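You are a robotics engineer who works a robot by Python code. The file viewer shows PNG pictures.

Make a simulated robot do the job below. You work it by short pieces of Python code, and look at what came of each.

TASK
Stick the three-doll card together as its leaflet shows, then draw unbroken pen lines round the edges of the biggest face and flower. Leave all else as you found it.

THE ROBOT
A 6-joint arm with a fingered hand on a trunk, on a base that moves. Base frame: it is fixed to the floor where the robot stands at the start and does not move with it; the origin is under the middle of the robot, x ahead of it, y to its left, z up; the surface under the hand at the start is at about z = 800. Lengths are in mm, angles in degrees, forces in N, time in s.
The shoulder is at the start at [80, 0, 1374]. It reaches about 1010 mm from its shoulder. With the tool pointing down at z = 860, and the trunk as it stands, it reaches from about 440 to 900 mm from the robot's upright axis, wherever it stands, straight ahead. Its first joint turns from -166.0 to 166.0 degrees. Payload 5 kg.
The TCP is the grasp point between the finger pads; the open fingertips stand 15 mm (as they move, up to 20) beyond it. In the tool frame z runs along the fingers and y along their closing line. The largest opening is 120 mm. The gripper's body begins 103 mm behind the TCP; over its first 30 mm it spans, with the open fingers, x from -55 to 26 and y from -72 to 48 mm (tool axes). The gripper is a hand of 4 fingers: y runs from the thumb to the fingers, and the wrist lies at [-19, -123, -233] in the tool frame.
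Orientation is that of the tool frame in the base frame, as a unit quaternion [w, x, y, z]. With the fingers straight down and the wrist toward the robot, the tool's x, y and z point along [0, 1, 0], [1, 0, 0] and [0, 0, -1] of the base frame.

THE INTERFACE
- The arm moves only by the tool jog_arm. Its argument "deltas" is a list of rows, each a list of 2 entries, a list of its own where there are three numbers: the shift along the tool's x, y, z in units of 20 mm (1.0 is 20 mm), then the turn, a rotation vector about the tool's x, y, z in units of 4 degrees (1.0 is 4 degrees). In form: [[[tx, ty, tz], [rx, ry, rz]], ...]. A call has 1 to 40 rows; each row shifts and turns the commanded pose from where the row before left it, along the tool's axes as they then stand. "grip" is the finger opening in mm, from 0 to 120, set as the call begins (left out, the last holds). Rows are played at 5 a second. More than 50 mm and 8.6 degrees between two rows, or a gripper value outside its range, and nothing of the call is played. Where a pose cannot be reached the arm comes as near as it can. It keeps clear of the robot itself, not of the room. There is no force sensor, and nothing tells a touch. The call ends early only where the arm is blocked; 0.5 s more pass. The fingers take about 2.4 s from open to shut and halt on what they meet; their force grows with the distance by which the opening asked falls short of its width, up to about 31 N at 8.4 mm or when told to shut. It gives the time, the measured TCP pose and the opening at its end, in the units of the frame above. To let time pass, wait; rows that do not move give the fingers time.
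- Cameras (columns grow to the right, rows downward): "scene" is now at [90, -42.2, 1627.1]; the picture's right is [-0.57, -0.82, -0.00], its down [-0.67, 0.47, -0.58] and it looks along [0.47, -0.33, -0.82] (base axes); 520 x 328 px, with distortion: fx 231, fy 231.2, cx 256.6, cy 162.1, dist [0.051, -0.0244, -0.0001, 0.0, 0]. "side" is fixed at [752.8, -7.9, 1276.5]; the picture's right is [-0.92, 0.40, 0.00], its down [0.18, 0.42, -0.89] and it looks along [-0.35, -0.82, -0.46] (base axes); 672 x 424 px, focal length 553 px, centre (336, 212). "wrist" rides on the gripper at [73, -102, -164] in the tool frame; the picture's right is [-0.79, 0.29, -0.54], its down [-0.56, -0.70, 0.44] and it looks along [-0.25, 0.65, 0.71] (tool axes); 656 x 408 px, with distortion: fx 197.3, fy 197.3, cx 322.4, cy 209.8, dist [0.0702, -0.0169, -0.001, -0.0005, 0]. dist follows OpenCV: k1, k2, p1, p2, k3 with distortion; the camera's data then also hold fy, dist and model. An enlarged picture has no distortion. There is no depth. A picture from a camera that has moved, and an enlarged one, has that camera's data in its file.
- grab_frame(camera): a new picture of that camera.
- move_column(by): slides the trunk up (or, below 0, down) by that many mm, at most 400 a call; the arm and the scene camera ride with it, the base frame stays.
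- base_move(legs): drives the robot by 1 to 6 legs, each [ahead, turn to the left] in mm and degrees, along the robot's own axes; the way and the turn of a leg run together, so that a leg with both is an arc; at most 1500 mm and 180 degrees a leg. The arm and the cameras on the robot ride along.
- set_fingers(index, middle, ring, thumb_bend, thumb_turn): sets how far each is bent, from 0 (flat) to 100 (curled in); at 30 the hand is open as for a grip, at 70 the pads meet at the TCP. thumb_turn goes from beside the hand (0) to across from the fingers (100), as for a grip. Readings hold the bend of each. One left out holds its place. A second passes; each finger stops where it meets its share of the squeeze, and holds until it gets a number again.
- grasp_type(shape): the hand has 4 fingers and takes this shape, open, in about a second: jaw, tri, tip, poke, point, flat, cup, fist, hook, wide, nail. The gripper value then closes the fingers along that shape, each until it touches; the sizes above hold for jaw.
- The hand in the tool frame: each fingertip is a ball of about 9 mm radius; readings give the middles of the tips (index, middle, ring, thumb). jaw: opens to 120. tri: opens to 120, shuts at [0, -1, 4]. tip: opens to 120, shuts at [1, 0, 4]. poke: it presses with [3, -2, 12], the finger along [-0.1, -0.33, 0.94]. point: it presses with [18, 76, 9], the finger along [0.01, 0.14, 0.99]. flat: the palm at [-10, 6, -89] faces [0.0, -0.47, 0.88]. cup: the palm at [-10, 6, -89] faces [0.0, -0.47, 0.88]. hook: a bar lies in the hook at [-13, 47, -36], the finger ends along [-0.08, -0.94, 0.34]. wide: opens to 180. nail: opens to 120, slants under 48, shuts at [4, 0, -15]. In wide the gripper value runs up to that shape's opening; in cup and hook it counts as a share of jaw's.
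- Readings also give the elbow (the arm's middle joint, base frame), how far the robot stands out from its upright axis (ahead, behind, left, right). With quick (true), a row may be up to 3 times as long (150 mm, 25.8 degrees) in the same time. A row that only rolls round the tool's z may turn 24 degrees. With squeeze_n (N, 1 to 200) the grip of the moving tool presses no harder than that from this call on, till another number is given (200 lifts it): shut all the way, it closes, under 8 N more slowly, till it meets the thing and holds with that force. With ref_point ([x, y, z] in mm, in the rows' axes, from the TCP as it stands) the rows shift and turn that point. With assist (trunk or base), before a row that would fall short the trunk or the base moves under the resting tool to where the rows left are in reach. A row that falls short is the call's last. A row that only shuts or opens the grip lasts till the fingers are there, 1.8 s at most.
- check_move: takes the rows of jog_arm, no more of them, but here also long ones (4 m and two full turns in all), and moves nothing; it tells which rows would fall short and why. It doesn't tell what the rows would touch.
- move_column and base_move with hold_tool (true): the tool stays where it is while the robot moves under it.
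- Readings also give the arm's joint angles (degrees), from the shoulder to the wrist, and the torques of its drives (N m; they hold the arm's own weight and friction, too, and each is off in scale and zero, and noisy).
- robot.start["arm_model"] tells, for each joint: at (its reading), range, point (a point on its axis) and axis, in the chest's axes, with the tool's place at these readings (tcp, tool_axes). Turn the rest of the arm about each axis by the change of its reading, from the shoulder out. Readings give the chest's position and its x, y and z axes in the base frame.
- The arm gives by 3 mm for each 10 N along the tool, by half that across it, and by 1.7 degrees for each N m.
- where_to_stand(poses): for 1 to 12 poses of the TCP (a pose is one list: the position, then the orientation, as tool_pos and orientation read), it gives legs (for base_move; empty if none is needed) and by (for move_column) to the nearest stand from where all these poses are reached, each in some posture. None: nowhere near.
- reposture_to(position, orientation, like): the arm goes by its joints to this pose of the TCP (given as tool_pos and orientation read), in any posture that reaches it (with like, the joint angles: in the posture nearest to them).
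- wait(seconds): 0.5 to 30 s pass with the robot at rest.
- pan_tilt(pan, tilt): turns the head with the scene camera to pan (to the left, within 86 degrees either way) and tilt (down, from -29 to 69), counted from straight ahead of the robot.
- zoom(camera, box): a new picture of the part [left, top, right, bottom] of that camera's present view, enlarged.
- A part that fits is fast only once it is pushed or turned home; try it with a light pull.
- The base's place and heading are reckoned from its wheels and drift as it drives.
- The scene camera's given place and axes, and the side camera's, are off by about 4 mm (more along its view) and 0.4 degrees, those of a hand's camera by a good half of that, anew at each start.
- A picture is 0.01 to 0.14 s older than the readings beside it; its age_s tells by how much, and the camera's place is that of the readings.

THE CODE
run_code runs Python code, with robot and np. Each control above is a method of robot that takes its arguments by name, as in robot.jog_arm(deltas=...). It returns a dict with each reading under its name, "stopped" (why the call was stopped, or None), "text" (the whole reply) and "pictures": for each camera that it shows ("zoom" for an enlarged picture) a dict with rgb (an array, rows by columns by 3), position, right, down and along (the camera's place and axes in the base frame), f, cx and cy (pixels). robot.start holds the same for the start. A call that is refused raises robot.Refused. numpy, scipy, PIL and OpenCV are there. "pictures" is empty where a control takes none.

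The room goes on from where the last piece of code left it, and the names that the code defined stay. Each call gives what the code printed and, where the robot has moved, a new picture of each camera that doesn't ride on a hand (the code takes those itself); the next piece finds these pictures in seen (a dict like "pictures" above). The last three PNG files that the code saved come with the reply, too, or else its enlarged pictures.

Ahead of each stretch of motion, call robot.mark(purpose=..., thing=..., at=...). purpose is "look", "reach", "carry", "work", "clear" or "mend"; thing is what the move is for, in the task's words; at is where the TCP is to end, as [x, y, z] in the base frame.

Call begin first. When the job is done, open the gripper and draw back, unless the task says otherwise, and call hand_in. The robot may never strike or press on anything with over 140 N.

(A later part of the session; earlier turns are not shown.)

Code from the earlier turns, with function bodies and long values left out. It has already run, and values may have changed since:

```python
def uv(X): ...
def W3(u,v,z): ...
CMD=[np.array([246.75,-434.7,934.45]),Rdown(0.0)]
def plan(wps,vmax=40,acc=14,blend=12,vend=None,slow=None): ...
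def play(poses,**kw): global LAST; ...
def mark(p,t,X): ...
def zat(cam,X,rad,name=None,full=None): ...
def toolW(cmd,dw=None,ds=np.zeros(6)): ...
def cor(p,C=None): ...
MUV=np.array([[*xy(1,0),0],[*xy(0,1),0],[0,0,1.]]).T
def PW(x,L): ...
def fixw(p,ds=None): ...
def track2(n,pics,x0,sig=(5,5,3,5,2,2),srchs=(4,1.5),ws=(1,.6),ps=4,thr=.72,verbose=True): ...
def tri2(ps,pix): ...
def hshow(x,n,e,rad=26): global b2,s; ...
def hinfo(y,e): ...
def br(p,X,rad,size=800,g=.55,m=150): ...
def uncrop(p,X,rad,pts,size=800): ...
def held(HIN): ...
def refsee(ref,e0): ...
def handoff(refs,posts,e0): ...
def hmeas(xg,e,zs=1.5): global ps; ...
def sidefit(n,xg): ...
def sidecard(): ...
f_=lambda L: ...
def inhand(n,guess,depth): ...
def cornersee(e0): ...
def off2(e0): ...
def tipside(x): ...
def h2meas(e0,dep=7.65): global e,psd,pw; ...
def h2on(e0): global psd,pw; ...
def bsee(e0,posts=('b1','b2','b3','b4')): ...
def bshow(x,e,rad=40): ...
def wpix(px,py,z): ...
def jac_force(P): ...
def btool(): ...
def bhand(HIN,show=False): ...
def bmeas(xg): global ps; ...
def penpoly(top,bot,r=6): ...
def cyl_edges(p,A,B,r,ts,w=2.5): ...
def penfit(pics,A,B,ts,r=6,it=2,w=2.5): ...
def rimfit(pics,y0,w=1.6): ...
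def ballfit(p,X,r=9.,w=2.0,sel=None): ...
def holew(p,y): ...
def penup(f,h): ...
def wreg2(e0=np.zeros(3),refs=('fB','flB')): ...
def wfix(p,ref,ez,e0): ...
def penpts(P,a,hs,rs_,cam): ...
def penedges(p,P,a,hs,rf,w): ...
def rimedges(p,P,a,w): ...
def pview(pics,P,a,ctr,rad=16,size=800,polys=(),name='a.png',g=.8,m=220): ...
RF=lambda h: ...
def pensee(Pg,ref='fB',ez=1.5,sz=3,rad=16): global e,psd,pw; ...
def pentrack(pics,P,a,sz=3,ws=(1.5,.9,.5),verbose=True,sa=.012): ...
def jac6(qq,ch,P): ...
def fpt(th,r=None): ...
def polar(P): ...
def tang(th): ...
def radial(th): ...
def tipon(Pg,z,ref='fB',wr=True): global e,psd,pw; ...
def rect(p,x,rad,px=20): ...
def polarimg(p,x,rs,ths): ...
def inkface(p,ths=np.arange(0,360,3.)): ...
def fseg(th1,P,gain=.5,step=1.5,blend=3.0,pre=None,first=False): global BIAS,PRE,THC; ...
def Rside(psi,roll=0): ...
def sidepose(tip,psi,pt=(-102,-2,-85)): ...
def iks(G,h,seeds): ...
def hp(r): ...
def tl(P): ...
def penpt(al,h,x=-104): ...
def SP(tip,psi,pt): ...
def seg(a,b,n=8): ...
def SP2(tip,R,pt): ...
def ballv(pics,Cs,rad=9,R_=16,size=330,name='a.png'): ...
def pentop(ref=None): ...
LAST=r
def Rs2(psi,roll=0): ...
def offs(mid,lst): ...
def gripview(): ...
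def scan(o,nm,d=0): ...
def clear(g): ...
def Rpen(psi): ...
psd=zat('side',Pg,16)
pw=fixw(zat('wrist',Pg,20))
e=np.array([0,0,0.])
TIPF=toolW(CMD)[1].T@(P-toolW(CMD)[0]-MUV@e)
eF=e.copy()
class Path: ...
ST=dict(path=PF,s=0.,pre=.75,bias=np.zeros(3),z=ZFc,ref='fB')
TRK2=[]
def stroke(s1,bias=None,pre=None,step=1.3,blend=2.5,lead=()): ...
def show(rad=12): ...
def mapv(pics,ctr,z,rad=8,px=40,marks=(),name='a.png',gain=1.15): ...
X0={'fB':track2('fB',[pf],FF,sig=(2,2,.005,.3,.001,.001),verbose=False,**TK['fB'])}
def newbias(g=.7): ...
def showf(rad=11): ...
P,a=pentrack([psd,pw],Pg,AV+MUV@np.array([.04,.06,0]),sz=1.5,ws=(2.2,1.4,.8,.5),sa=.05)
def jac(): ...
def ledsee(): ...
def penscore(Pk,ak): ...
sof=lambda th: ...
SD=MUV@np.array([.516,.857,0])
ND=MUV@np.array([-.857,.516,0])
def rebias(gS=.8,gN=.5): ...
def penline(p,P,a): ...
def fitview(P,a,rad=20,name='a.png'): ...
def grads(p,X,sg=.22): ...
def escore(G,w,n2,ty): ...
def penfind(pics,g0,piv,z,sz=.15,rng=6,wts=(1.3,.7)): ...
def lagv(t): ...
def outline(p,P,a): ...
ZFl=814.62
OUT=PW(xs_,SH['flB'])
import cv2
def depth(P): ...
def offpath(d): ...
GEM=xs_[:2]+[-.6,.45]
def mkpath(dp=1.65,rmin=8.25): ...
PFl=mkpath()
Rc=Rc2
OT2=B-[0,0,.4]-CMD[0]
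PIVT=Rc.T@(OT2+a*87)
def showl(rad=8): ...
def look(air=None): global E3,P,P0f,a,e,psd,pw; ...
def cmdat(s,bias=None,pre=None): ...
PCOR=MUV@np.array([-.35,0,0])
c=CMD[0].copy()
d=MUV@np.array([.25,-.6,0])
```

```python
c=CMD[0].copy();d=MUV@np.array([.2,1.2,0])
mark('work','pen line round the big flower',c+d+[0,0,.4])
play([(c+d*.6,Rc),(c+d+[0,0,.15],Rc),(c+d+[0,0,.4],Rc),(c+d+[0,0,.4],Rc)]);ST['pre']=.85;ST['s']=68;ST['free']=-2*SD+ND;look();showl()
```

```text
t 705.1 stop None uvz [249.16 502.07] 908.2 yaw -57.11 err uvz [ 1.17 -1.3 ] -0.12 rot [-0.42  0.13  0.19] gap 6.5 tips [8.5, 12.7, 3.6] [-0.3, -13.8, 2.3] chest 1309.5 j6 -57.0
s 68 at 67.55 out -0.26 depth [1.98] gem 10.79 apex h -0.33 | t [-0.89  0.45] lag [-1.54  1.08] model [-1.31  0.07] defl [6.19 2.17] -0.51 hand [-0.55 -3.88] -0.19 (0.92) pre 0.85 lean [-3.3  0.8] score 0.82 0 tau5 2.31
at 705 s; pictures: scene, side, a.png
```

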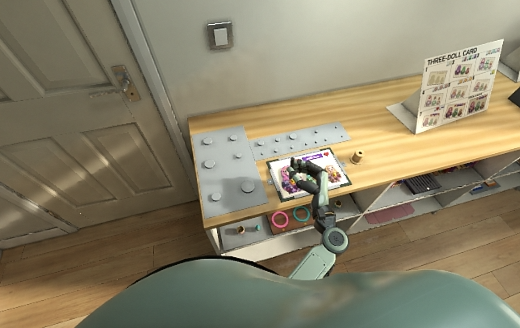

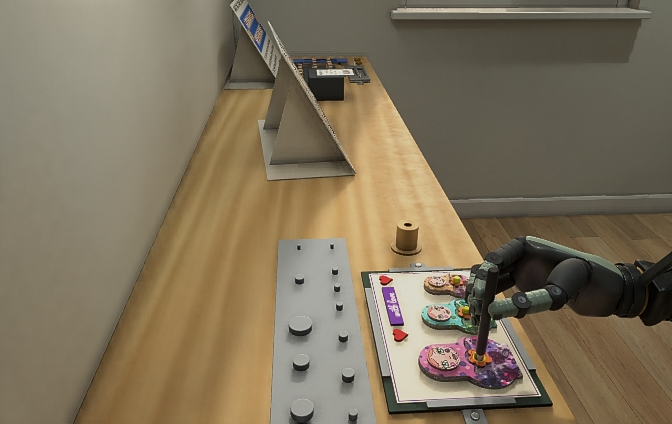

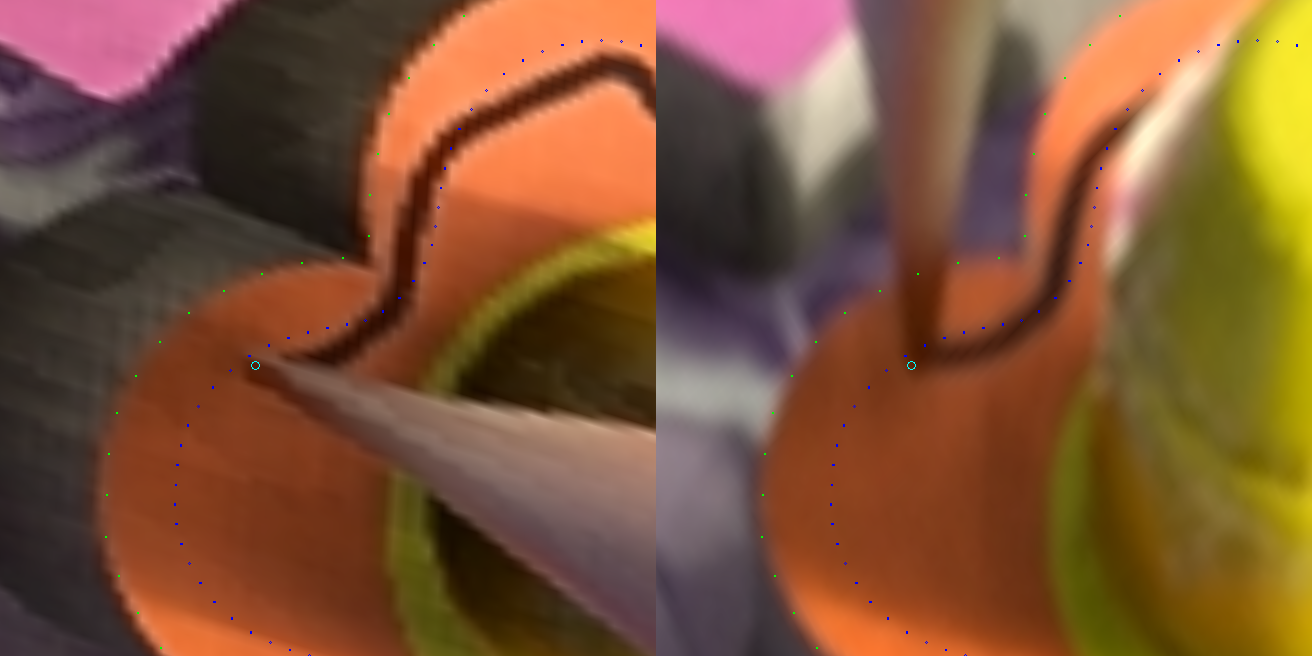

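```python
AN=.7;ST.update(s=67.5,bias=-.15*SD+.6*ND)
mark('work','pen line round the big flower',cmdat(73.))
stroke(73.,pre=.9,step=1.1,blend=1.2);showl()
```

```text
t 706.6 stop None uvz [248.11 498.41] 907.6 yaw -57.03 err uvz [ 0.72 -0.26] -0.67 rot [-0.33  0.14  0.27] gap 6.6 tips [8.6, 10.5, 3.4] [-0.3, -13.8, 2.3] chest 1309.5 j6 -57.6
s 73.0 at 72.4 out -0.68 depth [2.4] gem 11.45 apex h -0.24 | t [-0.74 -0.67] lag [-1.93  0.1 ] model [-1.06  0.04] defl [6.27 2.86] -0.19 hand [-0.24 -3.6 ] -0.37 (1.01) pre 0.9 lean [-3.   0.7] score 0.82 0 tau5 2.62
at 707 s; pictures: scene, side, a.png
```

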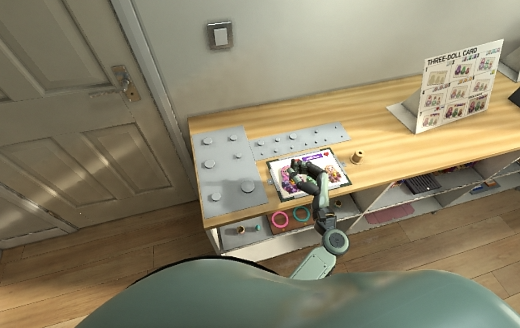

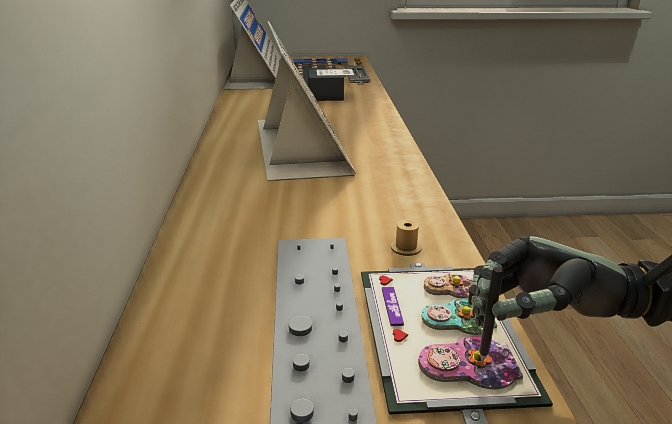

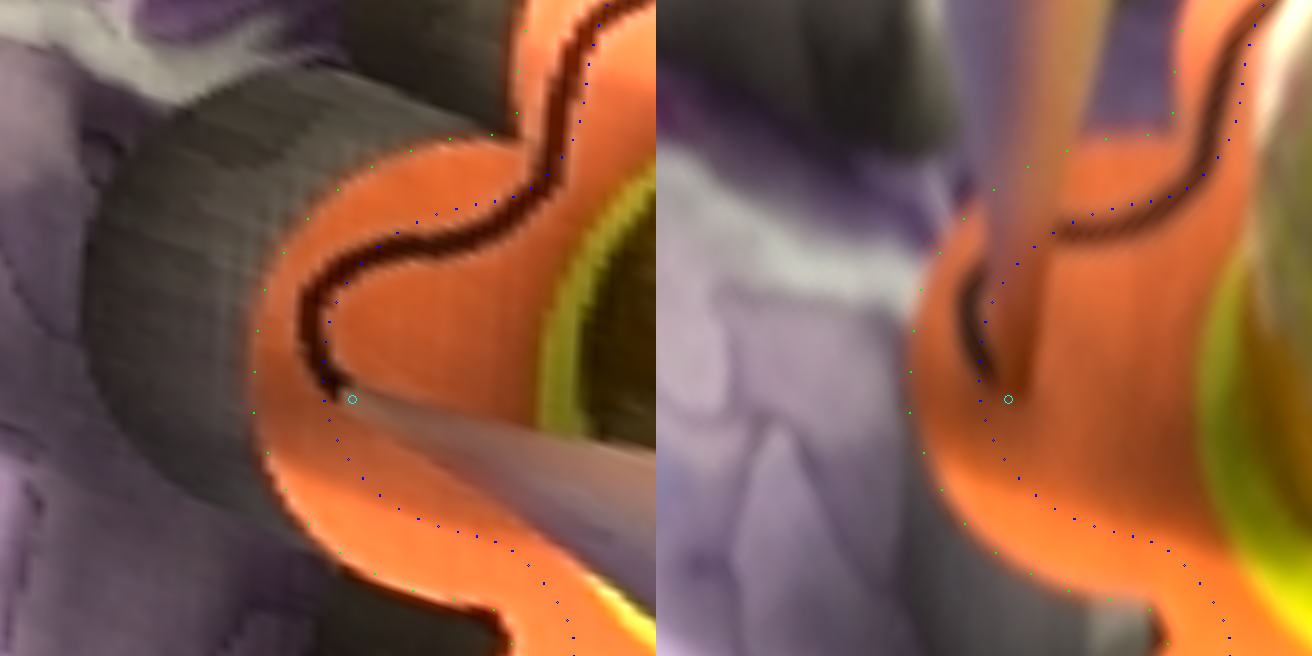

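```python
AS=1.2;AN=.6;ST.update(s=72.4,bias=-.95*SD+.45*ND)
mark('work','pen line round the big flower',cmdat(77.8))
stroke(77.8,pre=1.2,step=1.1,blend=2);showl()
```

```text
t 707.9 stop None uvz [252.56 495.1 ] 907.9 yaw -57.03 err uvz [ 1.1  -1.15] -0.07 rot [-0.33  0.14  0.27] gap 7.1 tips [8.6, 10.5, 3.4] [-0.3, -13.8, 2.3] chest 1309.5 j6 -58.4
s 77.8 at 78.6 out -0.97 depth [2.45] gem 7.67 apex h -0.17 | t [-0.09 -1.  ] lag [-1.72  0.76] model [-0.68 -0.13] defl [6.95 2.73] -0.13 hand [-1.12 -4.13] -0.05 (0.97) pre 1.2 lean [-3.7  0.7] score 0.78 0.71 tau5 2.56
at 708 s; pictures: scene, side, a.png
```

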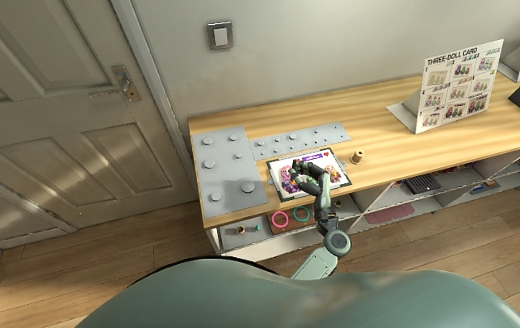

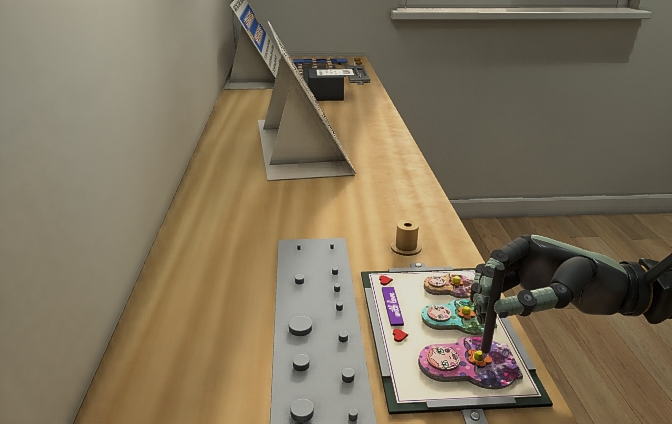

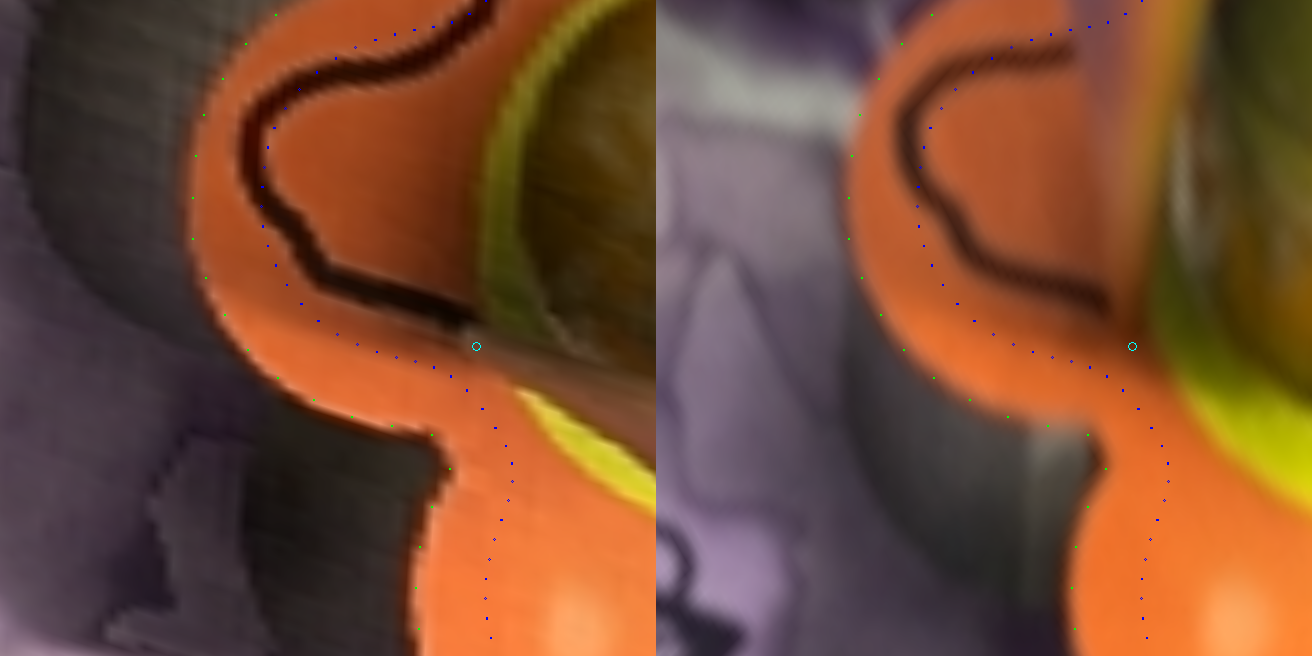

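```python
AS=1.0;ST.update(s=78.5,bias=-1.85*SD+.8*ND)
print(np.round([(CMD[0]-cmdat(78.5))@v for v in(SD,ND)],2))
mark('work','pen line round the big flower',cmdat(82.5))
stroke(82.5,pre=1.1,step=1.1,blend=1.2);showl()
```

```text
[1.13 0.36]
t 709.2 stop None uvz [253.75 489.58] 906.7 yaw -57.03 err uvz [ 2.15 -1.52] -1.37 rot [-0.33  0.14  0.27] gap 7.1 tips [8.6, 10.5, 3.4] [-0.3, -13.8, 2.3] chest 1309.5 j6 -59.2
s 82.5 at 82.7 out -0.3 depth [1.99] gem 9.83 apex h -0.29 | t [-0.98 -0.2 ] lag [-2.69  1.  ] model [-2.83  0.67] defl [7.11 3.1 ] -0.2 hand [-0.3  -4.75] -0.21 (1.2) pre 1.1 lean [-3.4  0.2] score 0.78 0 tau5 2.46
at 709 s; pictures: scene, side, a.png
```

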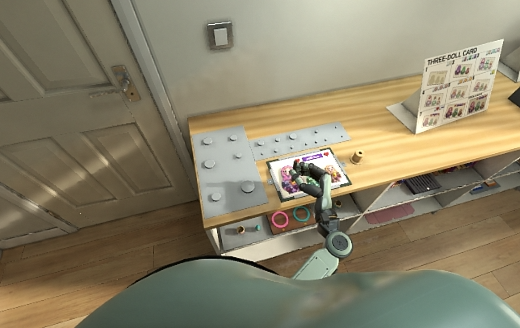

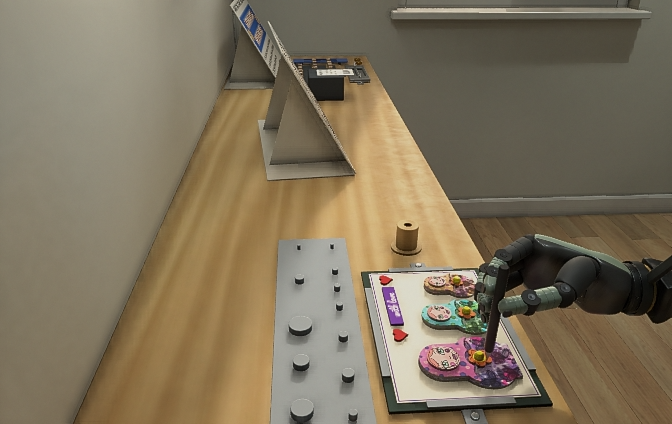

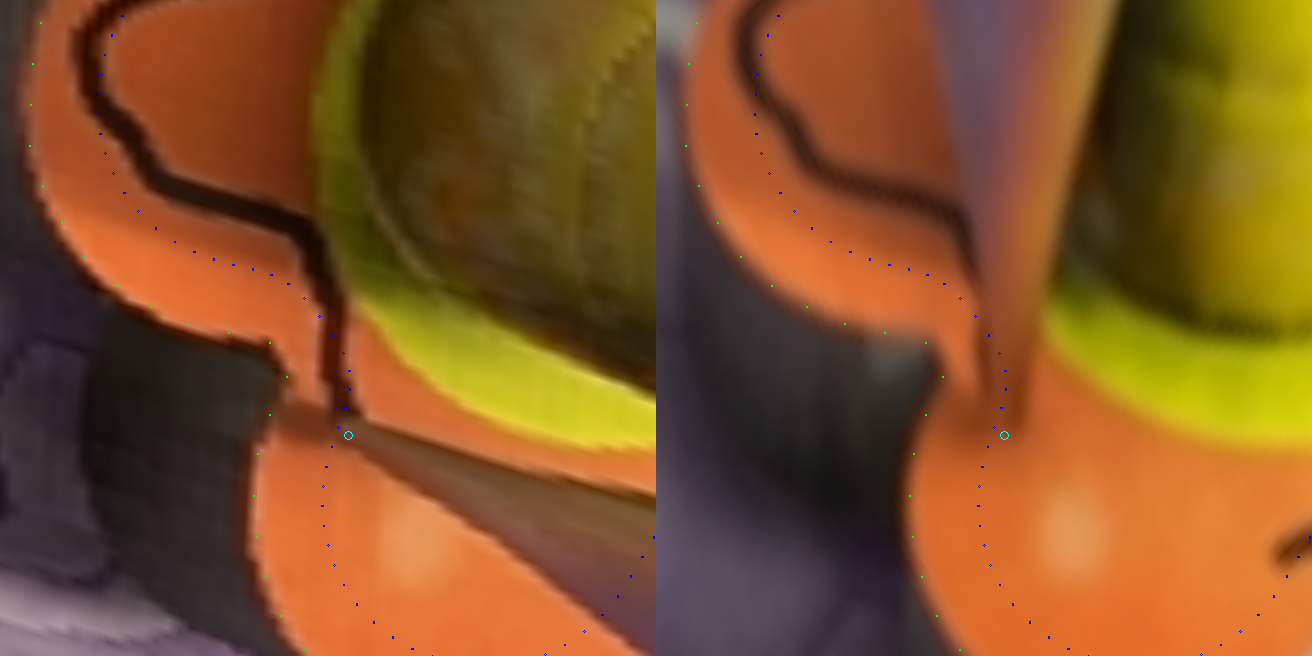

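```python
AS=.75;AN=.5;ST.update(s=82.6,bias=-2.15*SD+.95*ND)
mark('work','pen line round the big flower',cmdat(88.5))
stroke(88.5,pre=1.2,step=1.1,blend=1.5);showl()
```

```text
t 710.7 stop None uvz [253.83 486.01] 907.1 yaw -57.03 err uvz [ 0.29 -0.26] -0.87 rot [-0.33  0.14  0.27] gap 7.1 tips [8.6, 10.5, 3.4] [-0.3, -13.8, 2.3] chest 1309.5 j6 -59.9
s 88.5 at 88.5 out -0.59 depth [2.32] gem 13.06 apex h -0.91 | t [-0.02 -1.  ] lag [-2.75  0.48] model [-2.16  0.45] defl [6.39 3.74] -0.3 hand [ 0.48 -4.88] -0.64 (3.12) pre 1.2 lean [-4.7  0.9] score 0.64 0.62 tau5 2.29
at 711 s; pictures: scene, side, a.png
```

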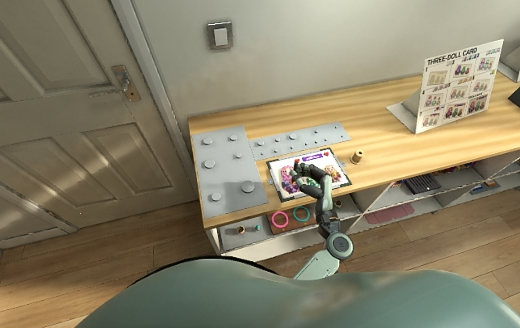

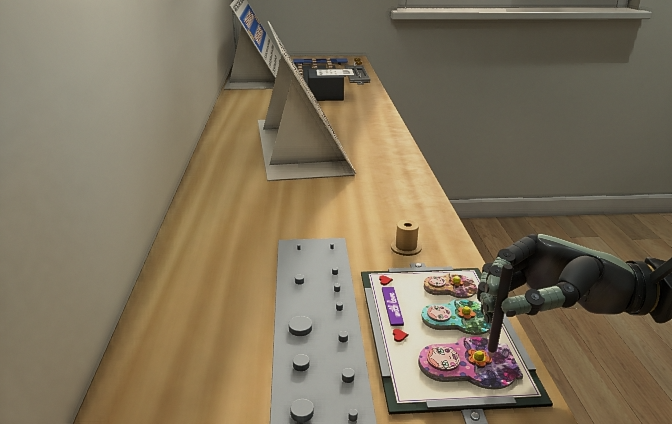

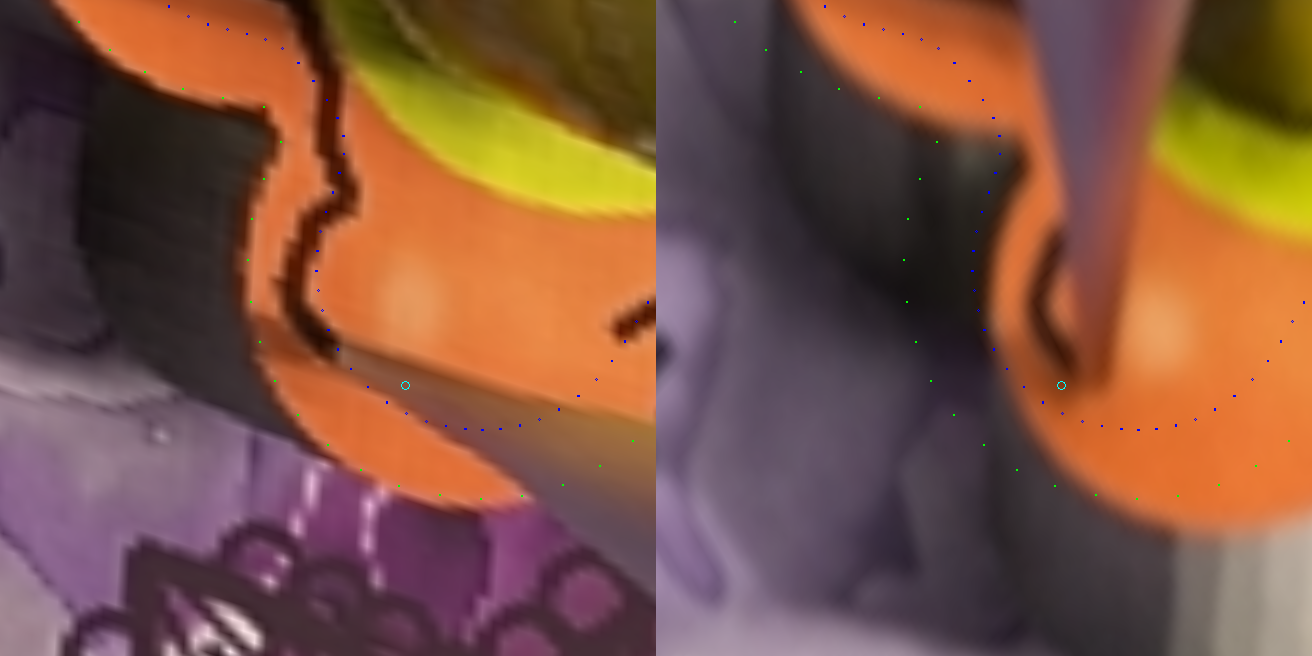

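```python
def noink(p,X,w=1.0):
    k=int(round(w*cor(p)['f']/np.linalg.norm(X-cor(p)['position'])))|1;q=dict(p);q['rgb']=cv2.morphologyEx(p['rgb'],cv2.MORPH_CLOSE,cv2.getStructuringElement(cv2.MORPH_ELLIPSE,(k,k)));return q
def look(air=None):
    global psd,pw,e,P,a,E3,P0f
    pa_=ST['path'];car=CMD[0]+OT2;Pg=car-ST['free'];Pg[2]=ST['z']-.35 if air is None else ST['z']+air
    psd=zat('side',Pg+[0,0,8],16);pw=zat('wrist',Pg+[0,0,3],20)
    x0=X0[ST['ref']];q=noink(fixw(pw),Pg);y=x0.copy();y[:2]-=EM;dw=MUV.T@(PW(x0,(0,0))-cor(q)['position']);ST['dw']=dw/dw[2]
    for _ in range(2):y=track2(ST['ref'],[q],y,sig=(5,5,.01,.5,.001,.001),verbose=False,srchs=(),ws=(1.5,1.1,.8,.5));y[3]=x0[3]+np.clip(y[3]-x0[3],-.8,.8)
    e=np.r_[x0[:2]-y[:2],0];E3,rs,_=ledsee();fixw(pw,np.r_[MUV@e,0,0,0])
    P0f,a,sc_,s2=penfind([psd,pw],Pg,CMD[0]+CMD[1]@PIVT,Pg[2],sz=.2 if air is None else 1.,rng=4.5 if air is None else 3);P=P0f+PCOR
    s_,nerr=pa_.loc(P,ST['s'],ST['win']);lg=car-P;T=toolW(CMD);df=T[1]@(T[1].T@(P-T[0]-MUV@E3)-TIPF);t=pa_.t(s_);SN=lambda v:np.round([v@SD,v@ND],2)
    print('s',round(ST['s'],1),'at',round(s_,2),'out',round(nerr,2),'depth',depth(P).round(2),'gem',np.linalg.norm(uv(P)-GEM).round(2),'apex h',round(P[2]-ST['z'],2),'| t',SN(t),'lag',SN(lg),'model',SN(lagv(pa_.t(ST['s'],.6))+ST['bias']),'defl',SN(df),round(df[2],2),'hand',SN(MUV@E3),round(E3[2],2),'('+str(round(rs,2))+') pre',round(ST['z']-car[2],2),'lean',np.degrees(uv(a)).round(1),'score',round(sc_,2),round(s2,2),'tau5',LAST['joint torques'][4])
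    TRK2.append(dict(s=ST['s'],at=s_,out=nerr,P=P.copy(),lg=lg,t=t,df=df,e=e-eF,E3=E3.copy(),pre=ST['z']-car[2],cmd=CMD[0].copy(),R=CMD[1].copy(),a=a.copy()));ST['free']=lg*[1,1,0];return s_,nerr
EM=np.mean([(k['e']+eF)[:2] for k in TRK2[-12:-1]],0);print(EM);ST['free']=-2.6*SD-1*ND;look();showl()
```

```text
[ 3.1  -2.53]
s 88.5 at 86.75 out 0.02 depth [1.71] gem 13.06 apex h -0.33 | t [-0.45 -0.89] lag [-2.54 -1.23] model [-2.16  0.45] defl [7.06 3.34] -0.06 hand [-0.39 -2.76] -0.29 (1.94) pre 1.2 lean [-2.6 -0. ] score 0.78 0.69 tau5 2.29
at 711 s; pictures: a.png
```

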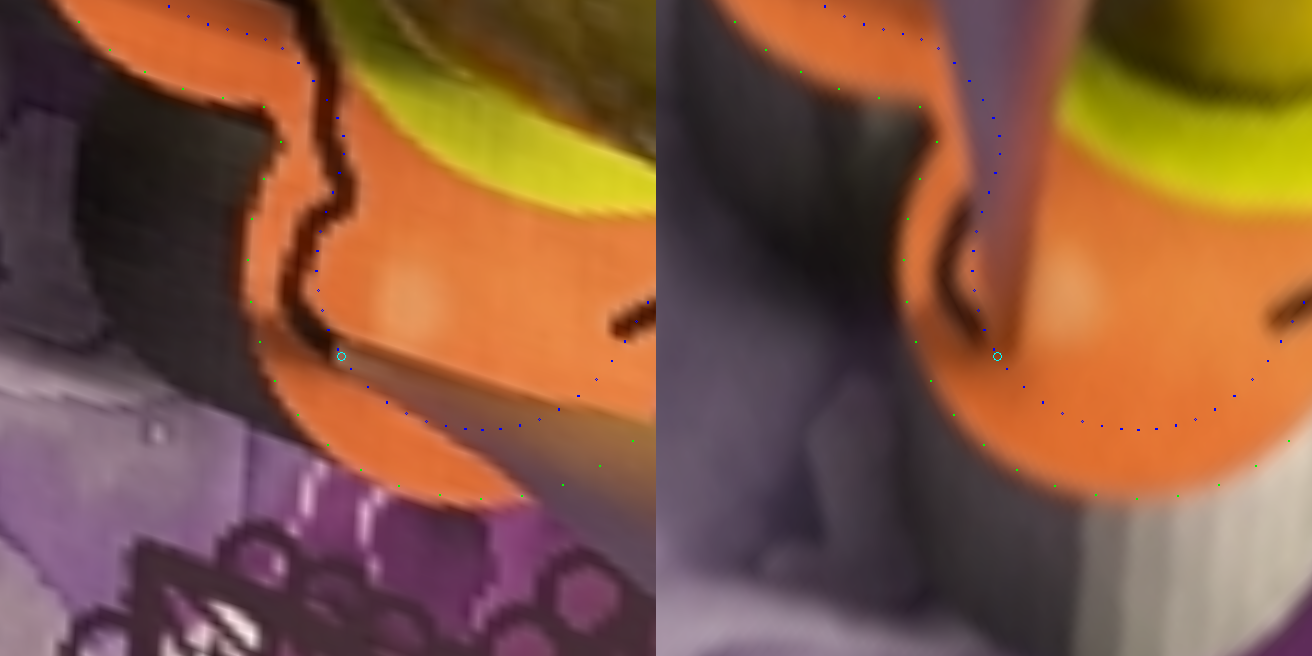

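```python
AS=1.0;AN=.5;ST.update(s=86.75,bias=-2.1*SD-.1*ND)
mark('work','pen line round the big flower',cmdat(91.5))
stroke(91.5,pre=1.45,step=1.1,blend=2);showl()
```

```text
t 711.8 stop None uvz [258.81 485.42] 908.3 yaw -57.03 err uvz [ 1.21 -0.45] 0.58 rot [-0.33  0.14  0.27] gap 7.1 tips [8.6, 10.5, 3.4] [-0.3, -13.8, 2.3] chest 1309.5 j6 -60.4
s 91.5 at 92.35 out -0.35 depth [2.07] gem 12.77 apex h -0.33 | t [ 0.82 -0.57] lag [-2.28 -0.19] model [-1.44 -0.48] defl [7.27 3.25] -0.21 hand [-0.85 -3.72] 0.12 (1.03) pre 1.45 lean [-2.8  0.1] score 0.85 0 tau5 2.61
at 712 s; pictures: scene, side, a.png
```

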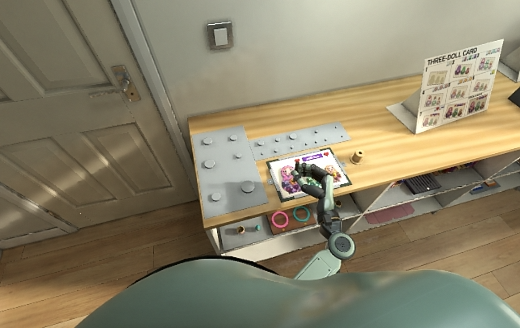

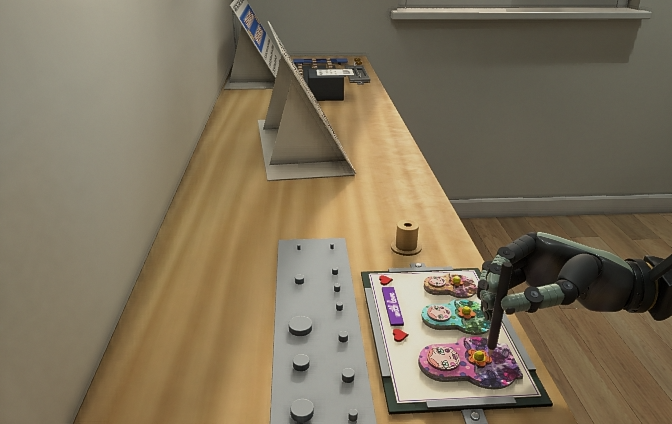

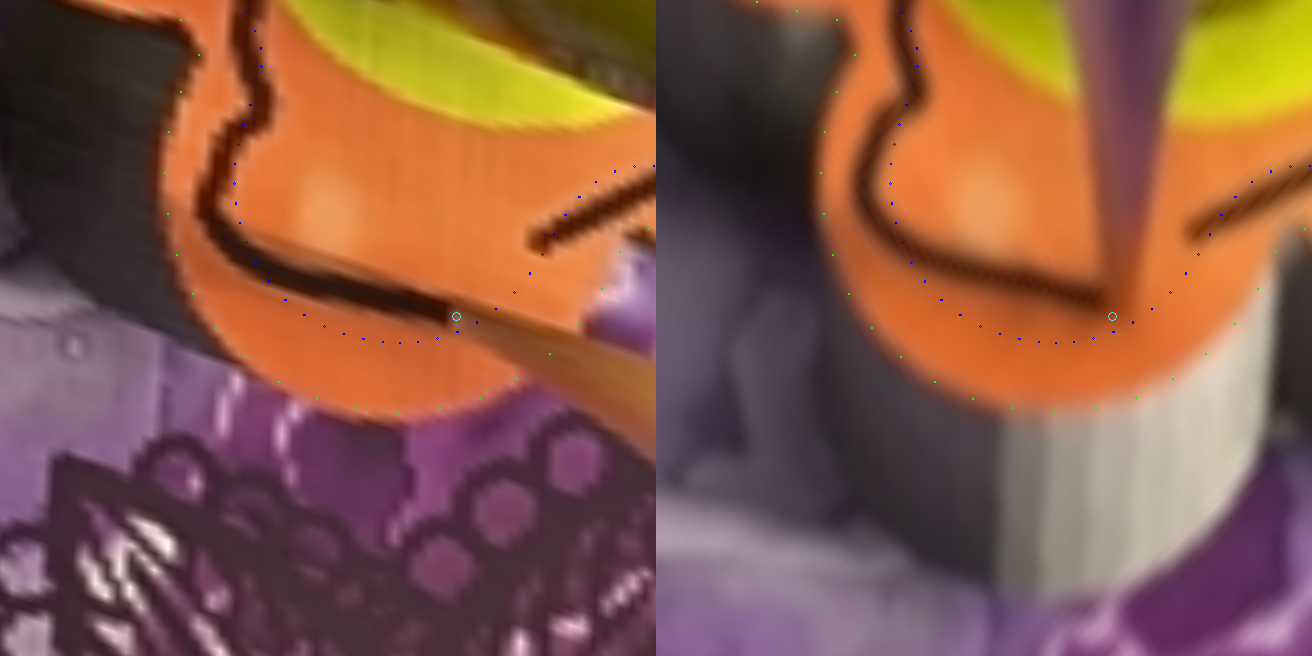

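```python
ST.update(s=92.35,bias=-2.1*SD+.1*ND)
mark('work','pen line round the big flower',cmdat(96.6))
stroke(96.6,pre=1.6,step=1.1,blend=1.5);showl()
```

```text
t 713.1 stop None uvz [262.64 489.3 ] 906.6 yaw -57.03 err uvz [ 1.72 -0.48] -0.97 rot [-0.33  0.14  0.27] gap 7.1 tips [8.6, 10.5, 3.4] [0.6, -14.5, 2.5] chest 1309.5 j6 -60.0
s 96.6 at 96.45 out -0.71 depth [2.33] gem 9.63 apex h -0.32 | t [ 1.   -0.09] lag [-1.05 -0.7 ] model [-1.11  0.03] defl [6.02 3.81] 0.2 hand [-0.84 -3.76] -0.11 (0.56) pre 1.6 lean [-2.2  0.6] score 0.88 0.73 tau5 2.34
at 713 s; pictures: scene, side, a.png
```

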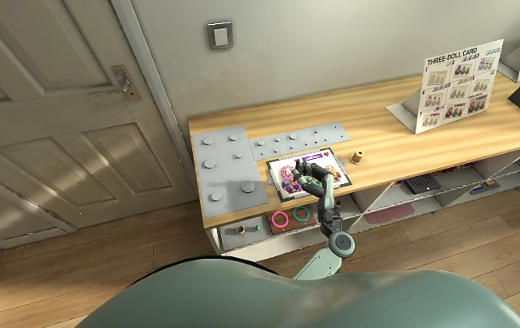

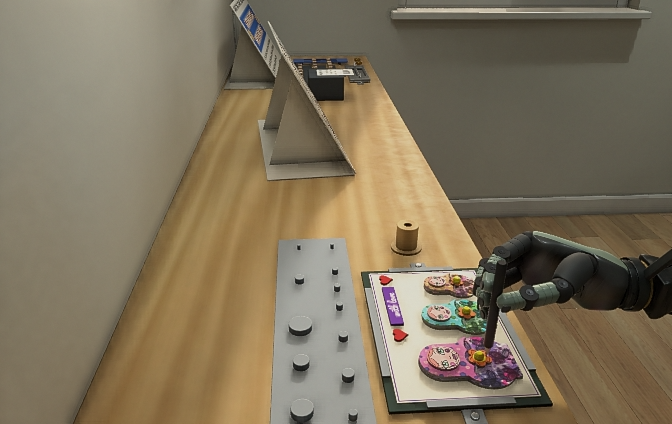

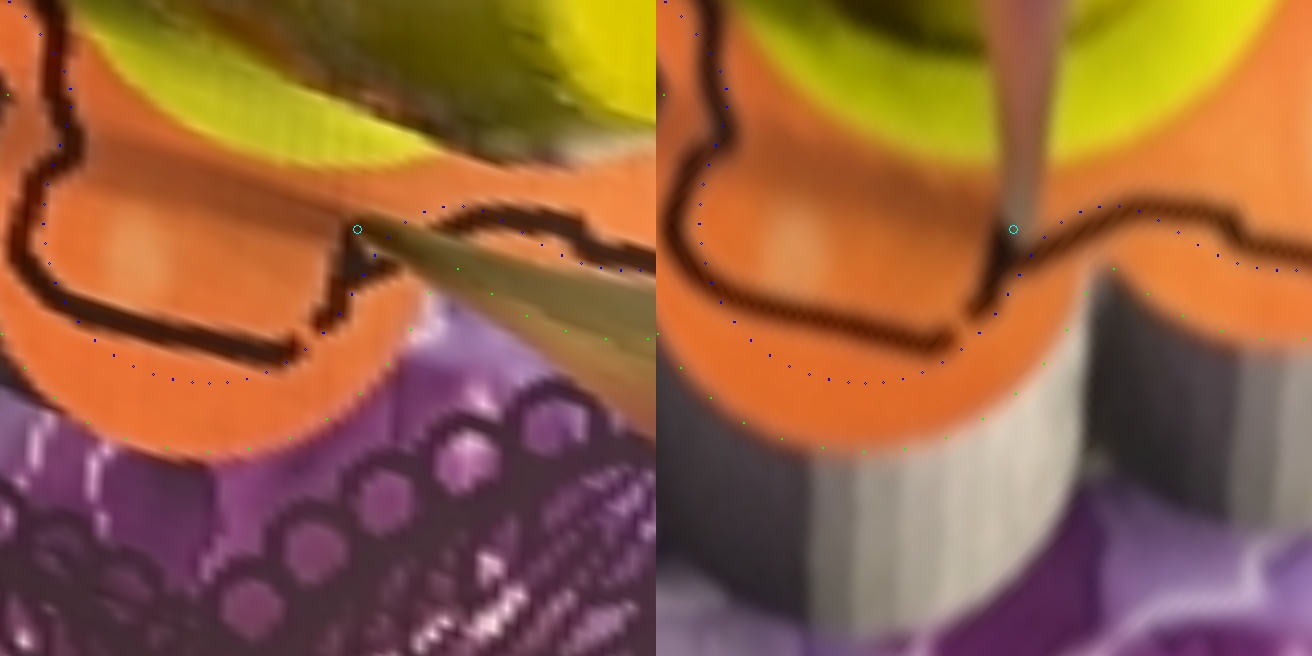

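```python
c=CMD[0].copy();d=-SD*4.7-ND*.35
mark('mend','pen line round the big flower',c+d)
play([(c+d*f+[0,0,.15*f],Rc) for f in(.2,.4,.6,.8,1,1)]);ST['s']=93;ST['free']=-2.3*SD-.3*ND;look();showl()
```

```text
t 714.4 stop None uvz [260.02 484.36] 906.5 yaw -57.11 err uvz [ 1.23 -1.21] -1.22 rot [-0.42  0.13  0.19] gap 7.1 tips [8.6, 10.5, 3.4] [0.6, -14.5, 2.5] chest 1309.5 j6 -60.5
s 93 at 93.45 out -0.13 depth [1.85] gem 12.33 apex h -0.3 | t [ 0.95 -0.32] lag [-2.75 -0.71] model [-1.2  -0.11] defl [7.25 4.07] 0.0 hand [-0.36 -4.01] -0.06 (0.99) pre 1.45 lean [-2.6 -0.2] score 0.87 0 tau5 2.79
at 714 s; pictures: scene, side, a.png
```

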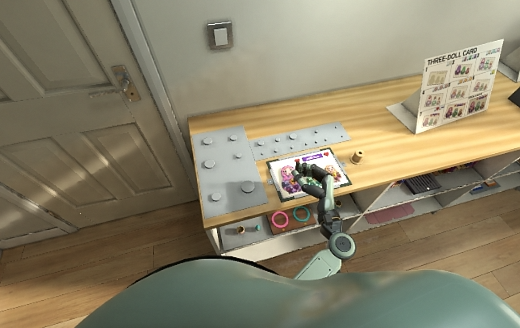

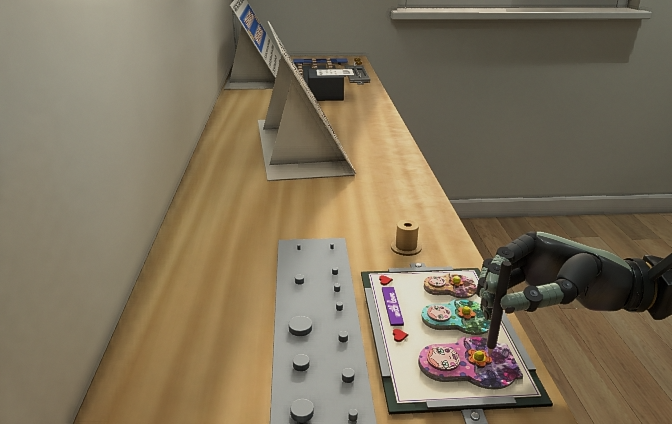

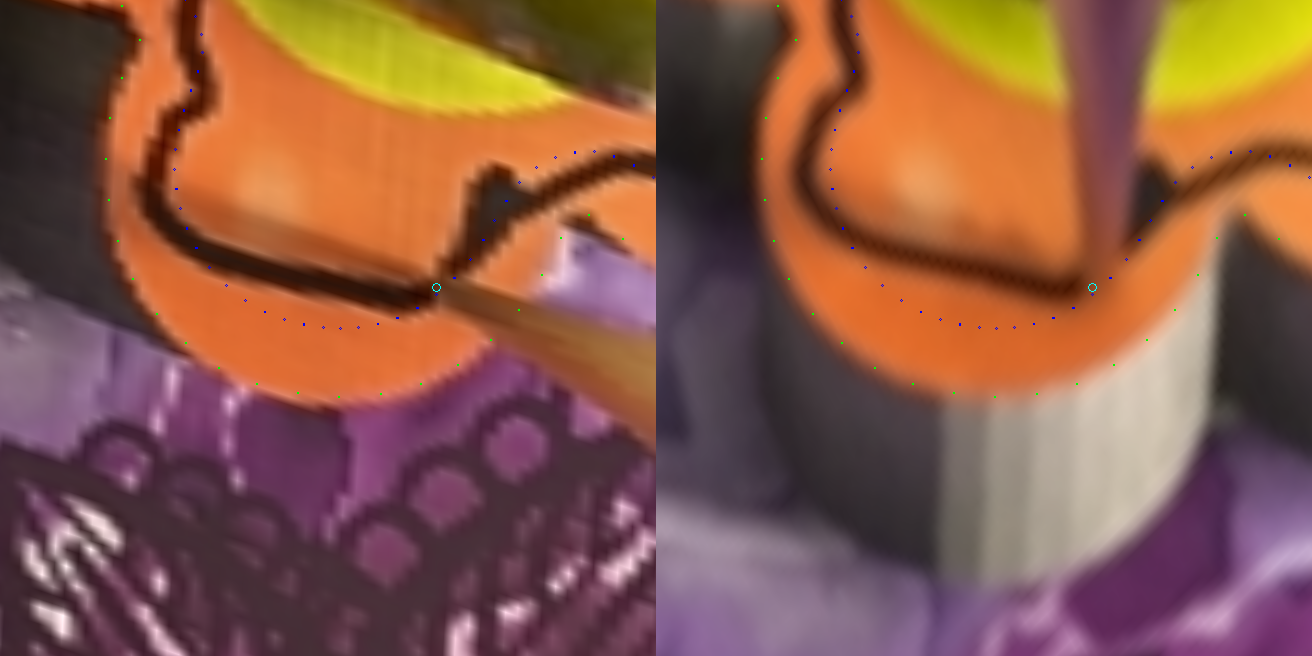

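```python
import inspect
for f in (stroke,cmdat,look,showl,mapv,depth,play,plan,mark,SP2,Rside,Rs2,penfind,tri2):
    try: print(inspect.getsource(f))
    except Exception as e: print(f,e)
print({k:(v if not hasattr(v,'shape') or v.size<10 else v.shape) for k,v in ST.items()})
print(P,a,CMD)
```

```text
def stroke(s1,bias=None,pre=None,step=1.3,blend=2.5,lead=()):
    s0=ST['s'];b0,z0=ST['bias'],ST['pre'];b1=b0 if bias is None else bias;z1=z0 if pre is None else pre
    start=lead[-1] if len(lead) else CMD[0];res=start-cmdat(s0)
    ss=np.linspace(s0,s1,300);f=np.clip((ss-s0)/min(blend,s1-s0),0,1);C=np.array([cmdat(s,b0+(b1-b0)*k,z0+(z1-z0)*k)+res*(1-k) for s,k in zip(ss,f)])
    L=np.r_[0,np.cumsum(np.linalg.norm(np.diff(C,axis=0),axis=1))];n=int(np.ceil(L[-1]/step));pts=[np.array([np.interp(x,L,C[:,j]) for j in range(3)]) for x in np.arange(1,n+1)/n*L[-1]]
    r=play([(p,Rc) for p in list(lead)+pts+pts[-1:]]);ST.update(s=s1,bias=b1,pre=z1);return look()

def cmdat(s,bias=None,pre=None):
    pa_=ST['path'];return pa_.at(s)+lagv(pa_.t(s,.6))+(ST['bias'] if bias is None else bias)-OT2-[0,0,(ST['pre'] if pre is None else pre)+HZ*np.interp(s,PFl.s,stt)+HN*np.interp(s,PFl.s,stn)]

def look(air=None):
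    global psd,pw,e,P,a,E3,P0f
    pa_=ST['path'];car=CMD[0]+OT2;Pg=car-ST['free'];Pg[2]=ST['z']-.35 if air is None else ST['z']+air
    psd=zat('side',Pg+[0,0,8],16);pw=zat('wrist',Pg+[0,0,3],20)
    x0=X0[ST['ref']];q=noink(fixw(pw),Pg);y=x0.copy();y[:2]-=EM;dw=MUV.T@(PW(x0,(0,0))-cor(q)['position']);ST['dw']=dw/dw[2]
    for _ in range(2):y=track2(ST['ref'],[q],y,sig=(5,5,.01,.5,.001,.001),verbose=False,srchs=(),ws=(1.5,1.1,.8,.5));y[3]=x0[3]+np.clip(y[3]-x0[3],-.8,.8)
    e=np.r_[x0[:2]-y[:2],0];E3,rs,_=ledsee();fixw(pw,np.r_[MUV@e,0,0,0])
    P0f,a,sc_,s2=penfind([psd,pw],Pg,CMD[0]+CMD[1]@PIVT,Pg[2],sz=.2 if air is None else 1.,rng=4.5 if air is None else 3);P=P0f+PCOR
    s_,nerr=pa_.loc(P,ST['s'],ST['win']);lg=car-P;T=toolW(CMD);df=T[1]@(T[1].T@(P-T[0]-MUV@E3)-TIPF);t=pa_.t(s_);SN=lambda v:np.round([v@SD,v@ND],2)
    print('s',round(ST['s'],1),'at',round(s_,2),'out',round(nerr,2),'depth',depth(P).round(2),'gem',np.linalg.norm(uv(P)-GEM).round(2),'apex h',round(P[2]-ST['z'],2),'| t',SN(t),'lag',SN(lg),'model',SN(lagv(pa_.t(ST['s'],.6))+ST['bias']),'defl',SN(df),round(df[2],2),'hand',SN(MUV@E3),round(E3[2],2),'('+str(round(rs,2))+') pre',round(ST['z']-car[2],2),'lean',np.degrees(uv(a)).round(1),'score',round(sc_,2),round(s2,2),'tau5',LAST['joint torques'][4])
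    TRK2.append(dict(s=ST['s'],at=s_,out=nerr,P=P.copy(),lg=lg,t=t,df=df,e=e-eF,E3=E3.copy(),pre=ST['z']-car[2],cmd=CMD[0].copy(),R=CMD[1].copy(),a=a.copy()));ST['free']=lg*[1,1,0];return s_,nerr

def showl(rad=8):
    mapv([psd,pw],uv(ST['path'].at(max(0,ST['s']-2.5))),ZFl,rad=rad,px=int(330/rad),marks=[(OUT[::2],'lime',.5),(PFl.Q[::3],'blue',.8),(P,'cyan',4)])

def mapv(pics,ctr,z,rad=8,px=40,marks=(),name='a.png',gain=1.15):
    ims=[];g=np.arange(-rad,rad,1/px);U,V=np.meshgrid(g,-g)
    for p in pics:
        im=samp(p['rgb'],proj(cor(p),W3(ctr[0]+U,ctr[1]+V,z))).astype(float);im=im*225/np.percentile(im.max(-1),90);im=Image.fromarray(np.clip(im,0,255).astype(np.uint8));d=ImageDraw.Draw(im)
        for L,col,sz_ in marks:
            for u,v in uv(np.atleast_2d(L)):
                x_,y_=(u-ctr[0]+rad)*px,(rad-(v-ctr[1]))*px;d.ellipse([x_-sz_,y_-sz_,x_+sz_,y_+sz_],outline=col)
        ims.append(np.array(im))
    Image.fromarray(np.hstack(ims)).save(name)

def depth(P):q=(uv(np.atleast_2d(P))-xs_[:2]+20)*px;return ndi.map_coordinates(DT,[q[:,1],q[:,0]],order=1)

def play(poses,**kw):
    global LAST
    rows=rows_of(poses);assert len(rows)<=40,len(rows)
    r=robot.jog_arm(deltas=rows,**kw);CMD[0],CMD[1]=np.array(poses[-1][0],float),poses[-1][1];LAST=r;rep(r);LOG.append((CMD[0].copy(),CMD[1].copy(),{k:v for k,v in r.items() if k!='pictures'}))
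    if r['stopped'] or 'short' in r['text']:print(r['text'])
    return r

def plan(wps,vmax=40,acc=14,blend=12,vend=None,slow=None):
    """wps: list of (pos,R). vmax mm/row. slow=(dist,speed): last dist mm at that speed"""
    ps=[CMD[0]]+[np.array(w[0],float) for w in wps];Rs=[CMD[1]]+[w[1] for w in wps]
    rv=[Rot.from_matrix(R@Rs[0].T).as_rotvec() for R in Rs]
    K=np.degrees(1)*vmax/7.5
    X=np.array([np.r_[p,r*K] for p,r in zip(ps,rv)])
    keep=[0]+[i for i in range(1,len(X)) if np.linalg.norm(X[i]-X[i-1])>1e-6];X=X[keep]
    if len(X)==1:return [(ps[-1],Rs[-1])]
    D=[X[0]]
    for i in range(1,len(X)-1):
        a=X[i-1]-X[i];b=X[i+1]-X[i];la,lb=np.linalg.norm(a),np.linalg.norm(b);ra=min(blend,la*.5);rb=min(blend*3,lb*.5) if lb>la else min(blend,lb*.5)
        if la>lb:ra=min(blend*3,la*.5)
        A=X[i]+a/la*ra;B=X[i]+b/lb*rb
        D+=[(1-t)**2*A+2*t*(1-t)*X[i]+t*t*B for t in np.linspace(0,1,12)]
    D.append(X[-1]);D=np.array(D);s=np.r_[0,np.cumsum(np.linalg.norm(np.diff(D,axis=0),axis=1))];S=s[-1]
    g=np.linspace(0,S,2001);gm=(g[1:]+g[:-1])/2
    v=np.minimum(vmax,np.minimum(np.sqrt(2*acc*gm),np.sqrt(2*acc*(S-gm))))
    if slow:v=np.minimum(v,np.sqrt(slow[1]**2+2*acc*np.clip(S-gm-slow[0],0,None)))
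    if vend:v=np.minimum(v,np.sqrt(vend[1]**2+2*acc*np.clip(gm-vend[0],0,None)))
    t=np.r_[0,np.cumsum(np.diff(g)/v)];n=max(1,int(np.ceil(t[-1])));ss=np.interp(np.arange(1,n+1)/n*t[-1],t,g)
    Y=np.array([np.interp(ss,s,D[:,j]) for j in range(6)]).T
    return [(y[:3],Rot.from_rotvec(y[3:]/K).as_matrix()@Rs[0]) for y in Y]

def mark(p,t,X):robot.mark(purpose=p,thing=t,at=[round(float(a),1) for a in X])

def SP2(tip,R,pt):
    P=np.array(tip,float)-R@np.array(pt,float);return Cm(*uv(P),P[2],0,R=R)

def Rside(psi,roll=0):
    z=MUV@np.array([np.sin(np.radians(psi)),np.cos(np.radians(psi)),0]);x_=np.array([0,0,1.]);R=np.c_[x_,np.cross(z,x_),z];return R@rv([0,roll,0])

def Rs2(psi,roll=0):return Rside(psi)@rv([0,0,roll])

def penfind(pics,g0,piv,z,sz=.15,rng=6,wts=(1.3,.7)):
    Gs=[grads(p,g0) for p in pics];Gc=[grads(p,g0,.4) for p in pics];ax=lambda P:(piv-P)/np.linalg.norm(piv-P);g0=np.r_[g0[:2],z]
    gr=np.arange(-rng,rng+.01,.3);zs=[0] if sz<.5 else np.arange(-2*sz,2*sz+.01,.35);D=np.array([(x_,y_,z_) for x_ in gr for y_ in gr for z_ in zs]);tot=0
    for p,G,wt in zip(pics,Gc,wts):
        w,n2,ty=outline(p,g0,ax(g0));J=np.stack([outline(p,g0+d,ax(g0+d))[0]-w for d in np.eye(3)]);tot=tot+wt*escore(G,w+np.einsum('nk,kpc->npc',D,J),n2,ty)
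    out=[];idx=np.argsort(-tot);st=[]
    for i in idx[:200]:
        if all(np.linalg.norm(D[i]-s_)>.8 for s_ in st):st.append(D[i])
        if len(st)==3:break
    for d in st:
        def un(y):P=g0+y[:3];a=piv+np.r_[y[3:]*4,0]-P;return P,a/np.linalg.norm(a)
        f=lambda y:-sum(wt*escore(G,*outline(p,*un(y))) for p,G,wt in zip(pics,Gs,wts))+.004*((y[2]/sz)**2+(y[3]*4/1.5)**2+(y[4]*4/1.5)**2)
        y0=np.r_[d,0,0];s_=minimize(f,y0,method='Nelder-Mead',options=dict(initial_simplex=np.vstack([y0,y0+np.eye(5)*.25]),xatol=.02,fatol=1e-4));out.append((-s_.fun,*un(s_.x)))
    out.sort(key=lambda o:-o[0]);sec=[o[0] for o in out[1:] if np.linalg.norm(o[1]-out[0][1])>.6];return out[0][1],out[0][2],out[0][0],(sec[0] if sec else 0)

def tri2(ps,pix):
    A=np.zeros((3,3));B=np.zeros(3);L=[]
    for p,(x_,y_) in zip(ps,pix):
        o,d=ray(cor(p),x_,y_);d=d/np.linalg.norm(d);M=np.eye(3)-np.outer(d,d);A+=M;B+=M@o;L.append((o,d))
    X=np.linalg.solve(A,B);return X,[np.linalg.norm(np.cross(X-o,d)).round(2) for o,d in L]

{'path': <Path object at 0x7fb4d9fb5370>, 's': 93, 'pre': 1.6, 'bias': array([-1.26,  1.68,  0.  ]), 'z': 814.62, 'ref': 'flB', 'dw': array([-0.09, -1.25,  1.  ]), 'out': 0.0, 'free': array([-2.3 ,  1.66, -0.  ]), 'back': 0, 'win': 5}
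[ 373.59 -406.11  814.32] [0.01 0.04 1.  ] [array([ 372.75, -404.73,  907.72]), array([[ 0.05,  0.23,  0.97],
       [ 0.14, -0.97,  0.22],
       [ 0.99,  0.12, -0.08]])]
at 714 s; pictures: none, as the robot has not moved
```

```python
psd=zat('side',W3(*uv(P),ZFl)+[0,0,5],20);pw=zat('wrist',P+[0,0,3],24)
fixw(pw,np.r_[MUV@e,0,0,0])
mapv([psd,pw],uv(P),ZFl,rad=6,px=55,marks=[(OUT[::2],'lime',.5),(P,'cyan',4)])
print(uv(P),GEM,uv(PFl.t(93.4)),[uv(PFl.at(s)).round(1) for s in (88,89,90,91,92,93,94,95)],MUV)
```

```text
[259.81 486.82] [260.14 499.15] [0.77 0.63] [array([254.9, 486.7]), array([255.7, 486.2]), array([256.7, 485.9]), array([257.7, 485.8]), array([258.6, 486. ]), array([259.5, 486.4]), array([260.3, 487.1]), array([260.9, 487.9])] [[-0.33  0.94  0.  ]
 [-0.94 -0.33  0.  ]
 [ 0.    0.    1.  ]]
at 714 s; pictures: a.png
```

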